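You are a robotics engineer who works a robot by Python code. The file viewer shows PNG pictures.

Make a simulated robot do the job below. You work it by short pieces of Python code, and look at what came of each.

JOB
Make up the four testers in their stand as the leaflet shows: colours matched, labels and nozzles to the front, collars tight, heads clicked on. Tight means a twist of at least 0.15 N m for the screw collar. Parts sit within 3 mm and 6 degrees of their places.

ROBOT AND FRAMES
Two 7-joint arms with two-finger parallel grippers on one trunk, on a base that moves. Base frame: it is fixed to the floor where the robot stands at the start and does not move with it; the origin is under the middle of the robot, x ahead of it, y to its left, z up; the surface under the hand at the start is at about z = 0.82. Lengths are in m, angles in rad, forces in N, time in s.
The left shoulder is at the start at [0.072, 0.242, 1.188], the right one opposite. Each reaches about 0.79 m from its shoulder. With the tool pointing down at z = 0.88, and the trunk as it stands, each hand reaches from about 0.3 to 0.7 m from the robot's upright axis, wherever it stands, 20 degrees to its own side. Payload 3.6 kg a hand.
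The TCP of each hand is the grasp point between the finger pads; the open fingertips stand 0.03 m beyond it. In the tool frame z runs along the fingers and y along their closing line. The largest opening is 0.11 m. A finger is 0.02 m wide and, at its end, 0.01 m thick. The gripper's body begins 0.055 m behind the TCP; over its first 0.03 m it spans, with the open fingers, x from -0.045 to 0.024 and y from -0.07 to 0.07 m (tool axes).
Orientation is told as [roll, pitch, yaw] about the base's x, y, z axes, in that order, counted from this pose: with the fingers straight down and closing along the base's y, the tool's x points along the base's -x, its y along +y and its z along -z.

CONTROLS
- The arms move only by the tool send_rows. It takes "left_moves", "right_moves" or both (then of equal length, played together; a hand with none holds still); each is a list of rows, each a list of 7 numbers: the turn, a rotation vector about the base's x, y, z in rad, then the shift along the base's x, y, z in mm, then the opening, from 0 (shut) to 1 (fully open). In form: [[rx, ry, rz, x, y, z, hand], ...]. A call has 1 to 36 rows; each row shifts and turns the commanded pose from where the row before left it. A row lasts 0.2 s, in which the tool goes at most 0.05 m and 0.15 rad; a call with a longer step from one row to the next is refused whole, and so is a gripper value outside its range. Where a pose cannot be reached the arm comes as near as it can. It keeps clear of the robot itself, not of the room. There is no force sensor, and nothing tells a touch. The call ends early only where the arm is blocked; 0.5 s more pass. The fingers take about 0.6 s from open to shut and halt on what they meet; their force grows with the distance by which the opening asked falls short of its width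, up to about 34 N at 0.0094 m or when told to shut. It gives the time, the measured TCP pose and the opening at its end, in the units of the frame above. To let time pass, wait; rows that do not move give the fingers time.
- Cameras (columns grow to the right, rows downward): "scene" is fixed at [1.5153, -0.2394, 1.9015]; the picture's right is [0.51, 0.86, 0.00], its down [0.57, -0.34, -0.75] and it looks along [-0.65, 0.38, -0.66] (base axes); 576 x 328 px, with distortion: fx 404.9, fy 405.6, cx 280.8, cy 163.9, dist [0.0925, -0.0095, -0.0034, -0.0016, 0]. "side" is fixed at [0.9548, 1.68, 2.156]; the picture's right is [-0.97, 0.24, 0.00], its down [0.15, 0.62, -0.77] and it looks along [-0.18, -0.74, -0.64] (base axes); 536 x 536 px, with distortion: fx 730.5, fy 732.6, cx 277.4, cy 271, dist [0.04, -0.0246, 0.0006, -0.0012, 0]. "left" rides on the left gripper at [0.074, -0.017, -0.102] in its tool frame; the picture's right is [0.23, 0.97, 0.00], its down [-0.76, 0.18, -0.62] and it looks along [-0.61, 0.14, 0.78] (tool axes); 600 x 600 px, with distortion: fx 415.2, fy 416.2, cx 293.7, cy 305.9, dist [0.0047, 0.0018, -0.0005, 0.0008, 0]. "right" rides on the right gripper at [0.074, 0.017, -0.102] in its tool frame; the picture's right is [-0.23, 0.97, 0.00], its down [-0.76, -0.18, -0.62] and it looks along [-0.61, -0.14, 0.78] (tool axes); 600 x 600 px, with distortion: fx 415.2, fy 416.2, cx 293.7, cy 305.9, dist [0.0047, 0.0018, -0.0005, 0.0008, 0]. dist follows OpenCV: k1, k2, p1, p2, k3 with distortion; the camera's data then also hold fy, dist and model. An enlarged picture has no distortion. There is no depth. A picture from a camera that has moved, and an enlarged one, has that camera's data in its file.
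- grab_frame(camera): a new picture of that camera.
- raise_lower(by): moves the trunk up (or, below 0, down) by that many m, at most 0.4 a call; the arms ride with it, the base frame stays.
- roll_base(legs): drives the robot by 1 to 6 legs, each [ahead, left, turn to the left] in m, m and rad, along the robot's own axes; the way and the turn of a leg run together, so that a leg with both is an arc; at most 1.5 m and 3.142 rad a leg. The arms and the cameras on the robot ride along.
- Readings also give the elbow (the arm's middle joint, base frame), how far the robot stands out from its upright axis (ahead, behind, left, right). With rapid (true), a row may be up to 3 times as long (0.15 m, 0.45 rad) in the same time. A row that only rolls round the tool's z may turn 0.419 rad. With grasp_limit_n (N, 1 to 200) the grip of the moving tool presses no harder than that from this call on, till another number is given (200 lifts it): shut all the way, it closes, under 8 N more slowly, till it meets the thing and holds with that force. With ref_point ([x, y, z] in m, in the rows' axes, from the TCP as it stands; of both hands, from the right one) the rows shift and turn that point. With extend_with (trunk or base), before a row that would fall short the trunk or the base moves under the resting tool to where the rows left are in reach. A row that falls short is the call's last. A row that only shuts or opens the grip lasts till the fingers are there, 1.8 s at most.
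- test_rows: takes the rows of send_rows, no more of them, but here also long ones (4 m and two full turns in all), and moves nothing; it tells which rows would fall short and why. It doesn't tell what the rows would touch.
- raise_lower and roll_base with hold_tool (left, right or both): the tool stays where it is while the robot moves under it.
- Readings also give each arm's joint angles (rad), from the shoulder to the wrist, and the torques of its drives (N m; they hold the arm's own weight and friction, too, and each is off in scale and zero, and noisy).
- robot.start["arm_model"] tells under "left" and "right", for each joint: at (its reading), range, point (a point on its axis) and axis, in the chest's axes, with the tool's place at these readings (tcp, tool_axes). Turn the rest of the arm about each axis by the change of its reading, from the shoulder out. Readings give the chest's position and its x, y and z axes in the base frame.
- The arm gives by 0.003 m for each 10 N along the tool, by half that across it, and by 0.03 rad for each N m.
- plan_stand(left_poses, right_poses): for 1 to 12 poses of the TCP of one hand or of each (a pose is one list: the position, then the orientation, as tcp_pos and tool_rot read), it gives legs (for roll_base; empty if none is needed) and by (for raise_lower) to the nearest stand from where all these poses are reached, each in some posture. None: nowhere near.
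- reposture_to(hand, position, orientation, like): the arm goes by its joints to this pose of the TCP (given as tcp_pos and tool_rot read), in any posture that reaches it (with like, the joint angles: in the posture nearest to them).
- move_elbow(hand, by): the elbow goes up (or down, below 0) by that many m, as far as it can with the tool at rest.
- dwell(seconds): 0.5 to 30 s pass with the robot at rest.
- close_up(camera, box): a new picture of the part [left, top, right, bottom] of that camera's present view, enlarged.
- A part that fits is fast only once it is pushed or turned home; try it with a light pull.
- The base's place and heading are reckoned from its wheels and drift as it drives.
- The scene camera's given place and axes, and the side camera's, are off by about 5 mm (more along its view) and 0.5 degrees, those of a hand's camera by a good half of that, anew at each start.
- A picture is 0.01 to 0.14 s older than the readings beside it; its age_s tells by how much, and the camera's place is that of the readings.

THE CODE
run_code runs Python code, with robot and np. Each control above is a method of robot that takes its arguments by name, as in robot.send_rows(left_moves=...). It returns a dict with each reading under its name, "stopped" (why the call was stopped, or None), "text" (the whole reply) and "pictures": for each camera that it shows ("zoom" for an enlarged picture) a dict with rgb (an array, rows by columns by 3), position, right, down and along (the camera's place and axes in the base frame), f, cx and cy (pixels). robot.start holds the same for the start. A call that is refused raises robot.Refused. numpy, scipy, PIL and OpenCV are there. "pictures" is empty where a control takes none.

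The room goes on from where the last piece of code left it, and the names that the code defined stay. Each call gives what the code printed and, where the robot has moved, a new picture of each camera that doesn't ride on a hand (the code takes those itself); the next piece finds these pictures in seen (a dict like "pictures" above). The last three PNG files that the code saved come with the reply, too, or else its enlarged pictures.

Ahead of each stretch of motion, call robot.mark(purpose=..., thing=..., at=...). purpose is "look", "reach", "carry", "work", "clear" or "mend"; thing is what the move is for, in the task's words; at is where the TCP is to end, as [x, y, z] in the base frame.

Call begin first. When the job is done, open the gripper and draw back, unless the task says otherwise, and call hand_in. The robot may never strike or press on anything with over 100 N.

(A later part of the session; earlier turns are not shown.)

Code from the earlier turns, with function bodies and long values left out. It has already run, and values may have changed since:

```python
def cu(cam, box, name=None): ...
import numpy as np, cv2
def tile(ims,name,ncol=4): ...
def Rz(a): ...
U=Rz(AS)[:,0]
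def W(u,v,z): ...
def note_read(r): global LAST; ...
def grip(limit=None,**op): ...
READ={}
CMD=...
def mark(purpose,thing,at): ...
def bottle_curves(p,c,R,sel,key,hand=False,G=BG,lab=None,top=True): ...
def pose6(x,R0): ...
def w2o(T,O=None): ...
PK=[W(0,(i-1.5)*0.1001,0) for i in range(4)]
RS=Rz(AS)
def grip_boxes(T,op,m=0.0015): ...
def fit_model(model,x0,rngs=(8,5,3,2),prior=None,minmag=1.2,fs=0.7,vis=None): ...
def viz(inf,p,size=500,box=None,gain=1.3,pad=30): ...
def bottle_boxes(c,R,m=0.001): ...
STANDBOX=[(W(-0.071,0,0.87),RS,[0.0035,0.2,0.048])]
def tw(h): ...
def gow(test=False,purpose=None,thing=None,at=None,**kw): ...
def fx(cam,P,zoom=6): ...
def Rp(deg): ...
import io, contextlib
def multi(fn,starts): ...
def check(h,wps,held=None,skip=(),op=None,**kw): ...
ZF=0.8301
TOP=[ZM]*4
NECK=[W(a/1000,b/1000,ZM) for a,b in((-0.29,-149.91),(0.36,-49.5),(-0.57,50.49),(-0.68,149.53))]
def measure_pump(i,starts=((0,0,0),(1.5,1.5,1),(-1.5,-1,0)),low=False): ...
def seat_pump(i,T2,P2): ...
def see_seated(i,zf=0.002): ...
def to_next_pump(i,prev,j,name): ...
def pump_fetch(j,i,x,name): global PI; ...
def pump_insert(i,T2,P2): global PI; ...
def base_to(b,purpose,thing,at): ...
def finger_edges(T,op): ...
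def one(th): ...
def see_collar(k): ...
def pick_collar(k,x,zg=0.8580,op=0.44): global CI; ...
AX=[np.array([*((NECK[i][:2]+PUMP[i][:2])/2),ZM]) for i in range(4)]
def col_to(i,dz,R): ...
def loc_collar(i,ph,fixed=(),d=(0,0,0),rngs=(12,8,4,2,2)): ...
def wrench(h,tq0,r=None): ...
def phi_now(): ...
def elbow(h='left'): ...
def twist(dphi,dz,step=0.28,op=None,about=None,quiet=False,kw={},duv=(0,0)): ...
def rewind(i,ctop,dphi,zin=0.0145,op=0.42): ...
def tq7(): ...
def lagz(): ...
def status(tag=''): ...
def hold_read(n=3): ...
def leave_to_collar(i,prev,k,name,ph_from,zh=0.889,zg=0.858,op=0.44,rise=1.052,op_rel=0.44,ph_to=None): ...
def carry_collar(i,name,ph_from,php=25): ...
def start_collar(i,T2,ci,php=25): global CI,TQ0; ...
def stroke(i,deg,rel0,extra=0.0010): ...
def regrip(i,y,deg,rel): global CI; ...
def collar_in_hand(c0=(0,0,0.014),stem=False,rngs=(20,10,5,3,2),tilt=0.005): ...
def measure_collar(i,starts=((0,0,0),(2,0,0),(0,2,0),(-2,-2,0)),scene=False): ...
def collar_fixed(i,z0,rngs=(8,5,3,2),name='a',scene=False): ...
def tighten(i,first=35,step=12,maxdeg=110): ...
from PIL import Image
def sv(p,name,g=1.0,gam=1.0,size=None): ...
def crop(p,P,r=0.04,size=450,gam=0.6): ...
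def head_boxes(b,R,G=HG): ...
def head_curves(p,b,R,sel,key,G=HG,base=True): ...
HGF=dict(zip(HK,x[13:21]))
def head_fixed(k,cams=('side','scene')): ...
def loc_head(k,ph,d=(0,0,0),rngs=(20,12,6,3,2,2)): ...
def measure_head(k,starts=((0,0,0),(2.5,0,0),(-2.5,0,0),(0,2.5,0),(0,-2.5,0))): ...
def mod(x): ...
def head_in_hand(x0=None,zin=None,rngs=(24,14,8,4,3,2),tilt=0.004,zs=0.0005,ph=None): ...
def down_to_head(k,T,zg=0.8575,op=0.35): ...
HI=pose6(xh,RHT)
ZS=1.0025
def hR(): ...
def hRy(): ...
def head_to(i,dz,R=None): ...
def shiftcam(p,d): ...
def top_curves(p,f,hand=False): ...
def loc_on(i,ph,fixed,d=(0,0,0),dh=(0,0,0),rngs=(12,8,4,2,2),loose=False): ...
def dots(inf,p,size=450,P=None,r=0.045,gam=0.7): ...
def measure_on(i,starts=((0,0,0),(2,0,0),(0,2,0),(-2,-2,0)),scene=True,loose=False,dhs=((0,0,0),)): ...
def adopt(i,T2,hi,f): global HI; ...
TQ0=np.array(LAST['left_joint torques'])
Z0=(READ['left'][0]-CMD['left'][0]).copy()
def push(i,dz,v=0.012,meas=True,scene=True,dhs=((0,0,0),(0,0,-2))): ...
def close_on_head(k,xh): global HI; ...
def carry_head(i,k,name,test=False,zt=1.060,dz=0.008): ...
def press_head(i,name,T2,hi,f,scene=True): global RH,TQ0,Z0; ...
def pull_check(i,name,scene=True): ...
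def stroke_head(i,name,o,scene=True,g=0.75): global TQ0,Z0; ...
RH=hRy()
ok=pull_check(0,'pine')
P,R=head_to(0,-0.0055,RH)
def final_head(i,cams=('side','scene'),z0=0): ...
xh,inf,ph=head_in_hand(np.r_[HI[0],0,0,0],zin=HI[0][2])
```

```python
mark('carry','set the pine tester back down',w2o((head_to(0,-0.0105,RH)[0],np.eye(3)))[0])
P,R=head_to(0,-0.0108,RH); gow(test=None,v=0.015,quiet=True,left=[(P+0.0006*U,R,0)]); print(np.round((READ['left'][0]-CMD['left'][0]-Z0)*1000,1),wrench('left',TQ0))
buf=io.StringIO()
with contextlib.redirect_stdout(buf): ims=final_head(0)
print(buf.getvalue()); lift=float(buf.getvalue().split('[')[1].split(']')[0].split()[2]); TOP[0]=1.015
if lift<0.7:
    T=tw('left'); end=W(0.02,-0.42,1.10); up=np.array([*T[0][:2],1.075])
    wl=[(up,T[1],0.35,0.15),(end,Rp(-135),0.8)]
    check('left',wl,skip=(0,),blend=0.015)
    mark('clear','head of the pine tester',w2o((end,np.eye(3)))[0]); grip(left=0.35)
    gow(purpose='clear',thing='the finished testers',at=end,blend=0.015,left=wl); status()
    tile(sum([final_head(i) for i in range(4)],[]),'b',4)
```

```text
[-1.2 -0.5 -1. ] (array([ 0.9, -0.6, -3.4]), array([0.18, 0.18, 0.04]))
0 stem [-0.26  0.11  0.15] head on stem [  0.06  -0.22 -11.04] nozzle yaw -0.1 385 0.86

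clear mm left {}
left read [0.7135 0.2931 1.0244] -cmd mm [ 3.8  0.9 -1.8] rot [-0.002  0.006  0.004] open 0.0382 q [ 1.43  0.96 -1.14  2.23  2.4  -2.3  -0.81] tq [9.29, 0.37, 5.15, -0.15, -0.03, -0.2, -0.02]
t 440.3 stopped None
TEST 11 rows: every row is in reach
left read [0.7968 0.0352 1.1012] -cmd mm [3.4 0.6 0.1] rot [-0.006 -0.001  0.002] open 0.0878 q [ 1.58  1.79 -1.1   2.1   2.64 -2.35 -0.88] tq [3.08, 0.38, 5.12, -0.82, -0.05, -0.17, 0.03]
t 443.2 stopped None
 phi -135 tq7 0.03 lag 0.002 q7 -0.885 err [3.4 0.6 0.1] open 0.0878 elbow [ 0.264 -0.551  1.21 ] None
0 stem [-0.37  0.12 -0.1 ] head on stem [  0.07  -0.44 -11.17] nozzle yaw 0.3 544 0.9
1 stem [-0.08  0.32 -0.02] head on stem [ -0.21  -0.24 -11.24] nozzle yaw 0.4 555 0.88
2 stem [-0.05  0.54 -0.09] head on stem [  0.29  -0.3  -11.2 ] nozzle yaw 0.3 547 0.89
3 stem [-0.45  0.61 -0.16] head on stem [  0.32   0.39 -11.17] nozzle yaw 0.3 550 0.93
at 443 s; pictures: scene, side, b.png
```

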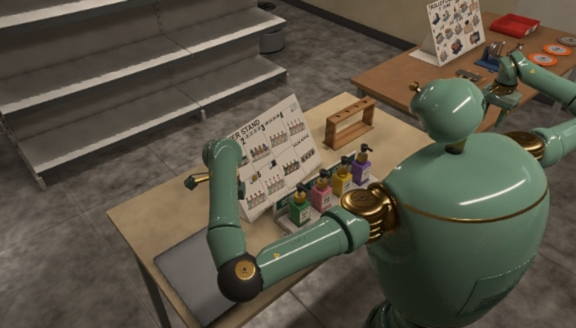

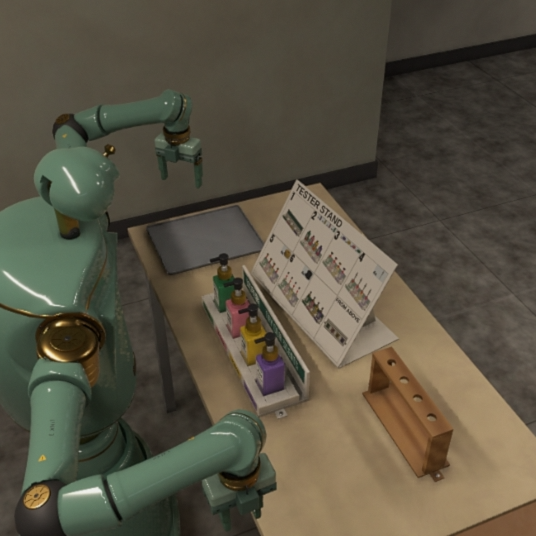

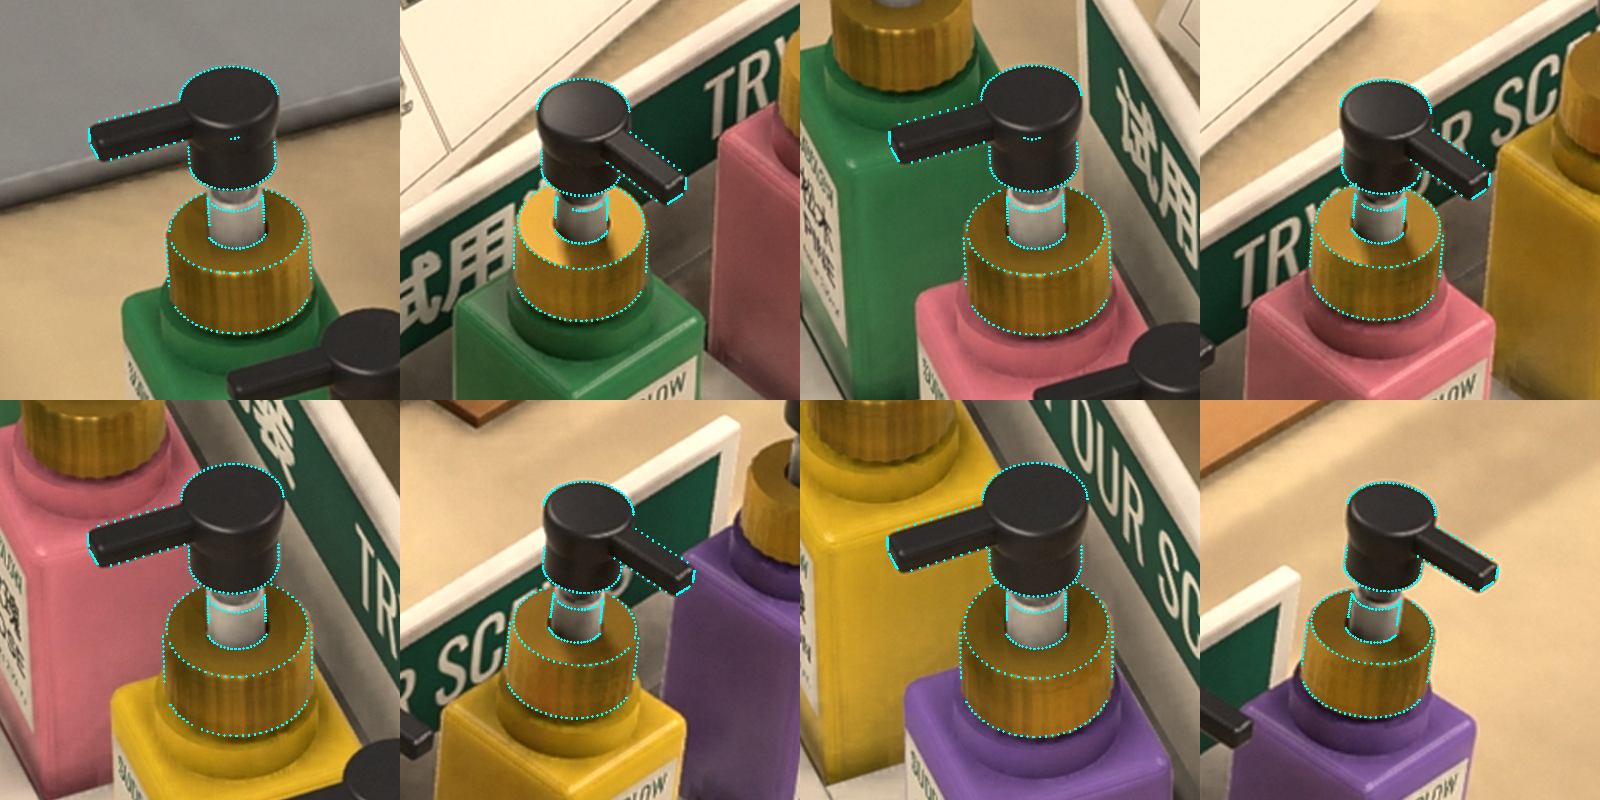

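```python
for i in range(4):
    cb=np.array([*PK[i][:2],NECK[i][2]-0.135]); ps=[fx('side',cb+[0,0,0.07],5),fx('scene',cb+[0,0,0.07],5)]; sel={}
    occ=sum([bottle_boxes(PK[j]+[0,0,ZF],RS) for j in range(4) if j!=i],[])+STANDBOX
    def mod(x):
        c,R=pose6(np.r_[cb+x[:3],x[3:]],RS)
        return [(p,C,occ) for n,p in enumerate(ps) for C in bottle_curves(p,c,R,sel,n,top=False)]
    x,inf=fit_model(mod,np.zeros(6),rngs=(6,4,2,2),prior=lambda x:x/np.array([.003,.003,.002,.03,.03,.1]))
    print('bottle',i,'mm',np.round(RS.T@x[:3]*1000,2),'deg',np.round(np.degrees(x[3:]),2),inf['n'],inf['inl'])
p1=cu('side',[180,240,360,420]); p2=cu('scene',[262,135,392,245]); sv(p1,'a',1.15,0.8,900); sv(p2,'b',1.15,0.8,1000)
print(LAST['left_opening'],LAST['right_opening'])
def im_(a): return Image.fromarray(a).resize((536,536)) 
s0=robot.start['pictures']['side']['rgb']; s1=robot.grab_frame(camera='side')['pictures']['side']['rgb']
Image.fromarray(np.hstack([s0,s1])).resize((1500,750),Image.LANCZOS).save('c.png')
```

```text
bottle 0 mm [-0.53 -0.08 -0.11] deg [-0.22  0.02 -0.89] 222 0.81
bottle 1 mm [-0.05 -0.3   0.36] deg [-0.32  0.02 -1.05] 226 0.86
bottle 2 mm [-0.25  0.22  0.23] deg [-0.19  0.06 -0.54] 222 0.78
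bottle 3 mm [-0.46  0.57 -0.01] deg [ 0.09 -0.   -0.46] 235 0.81
0.0878 0.0437
at 443 s; pictures: a.png, b.png, c.png
```

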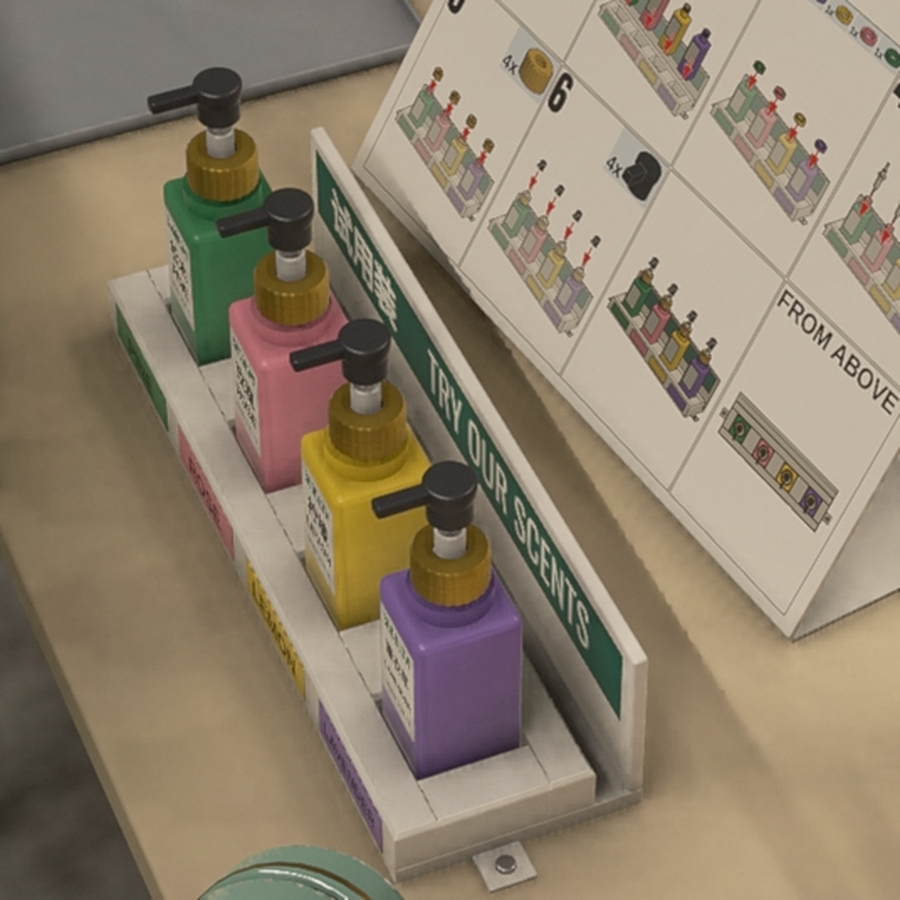

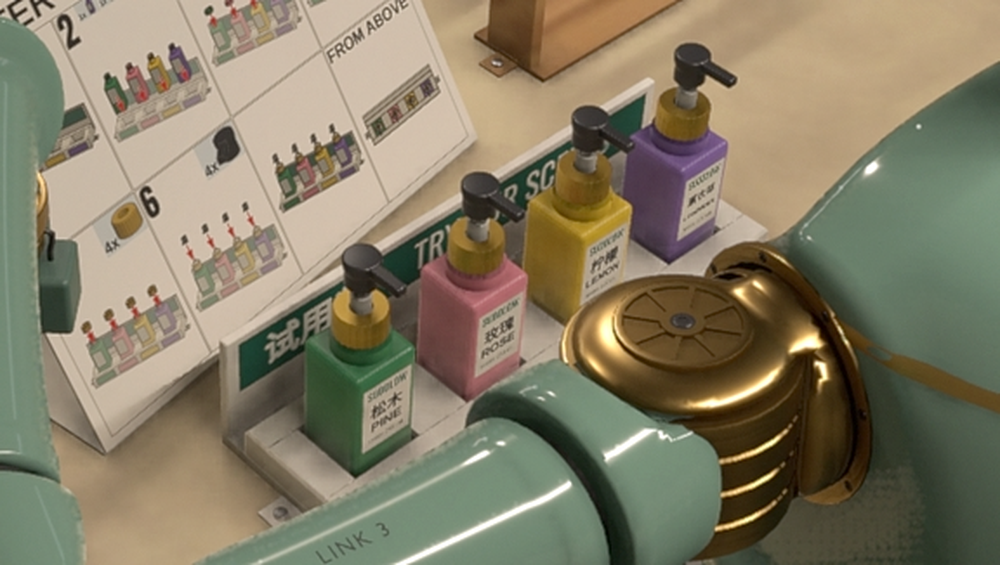

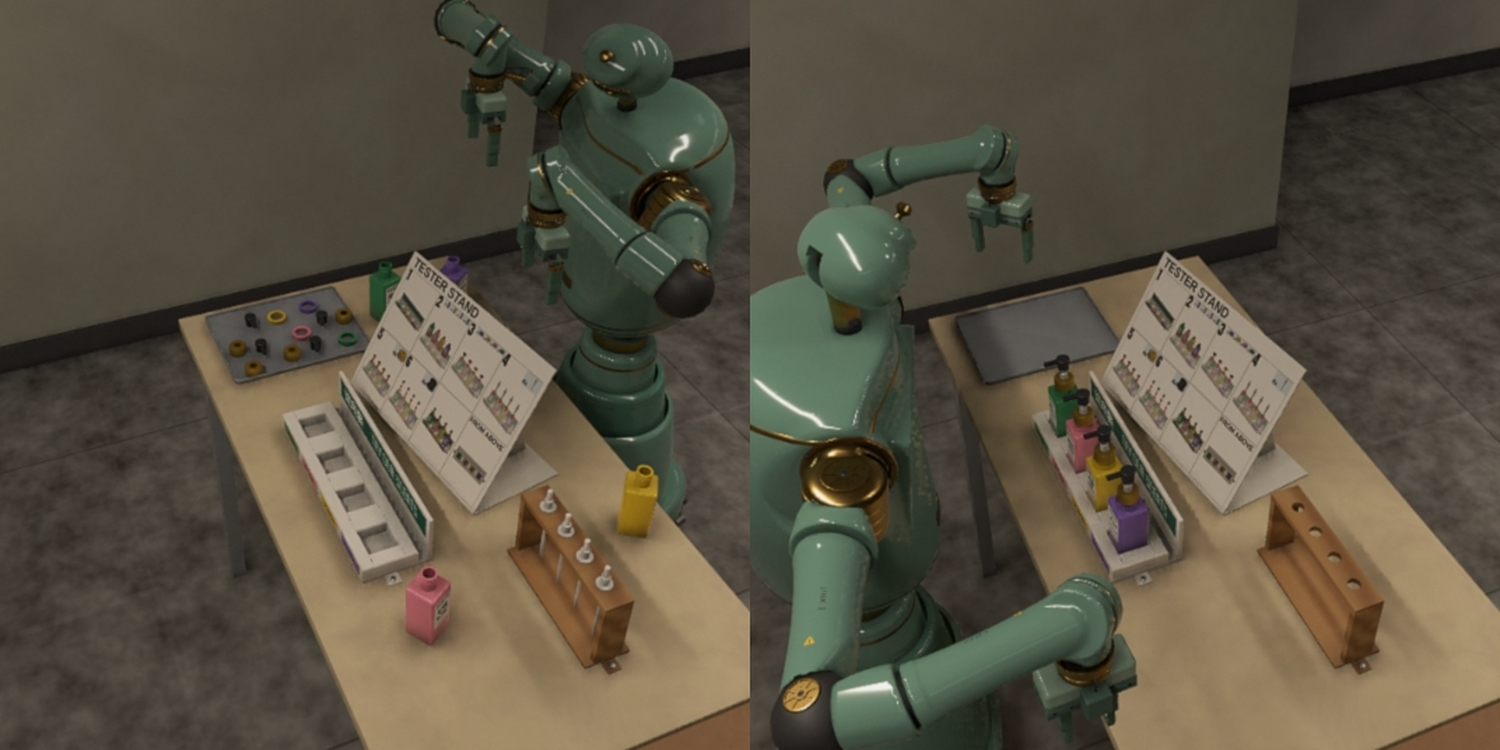

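Request:
hand_in()

```text
Handed in.
```

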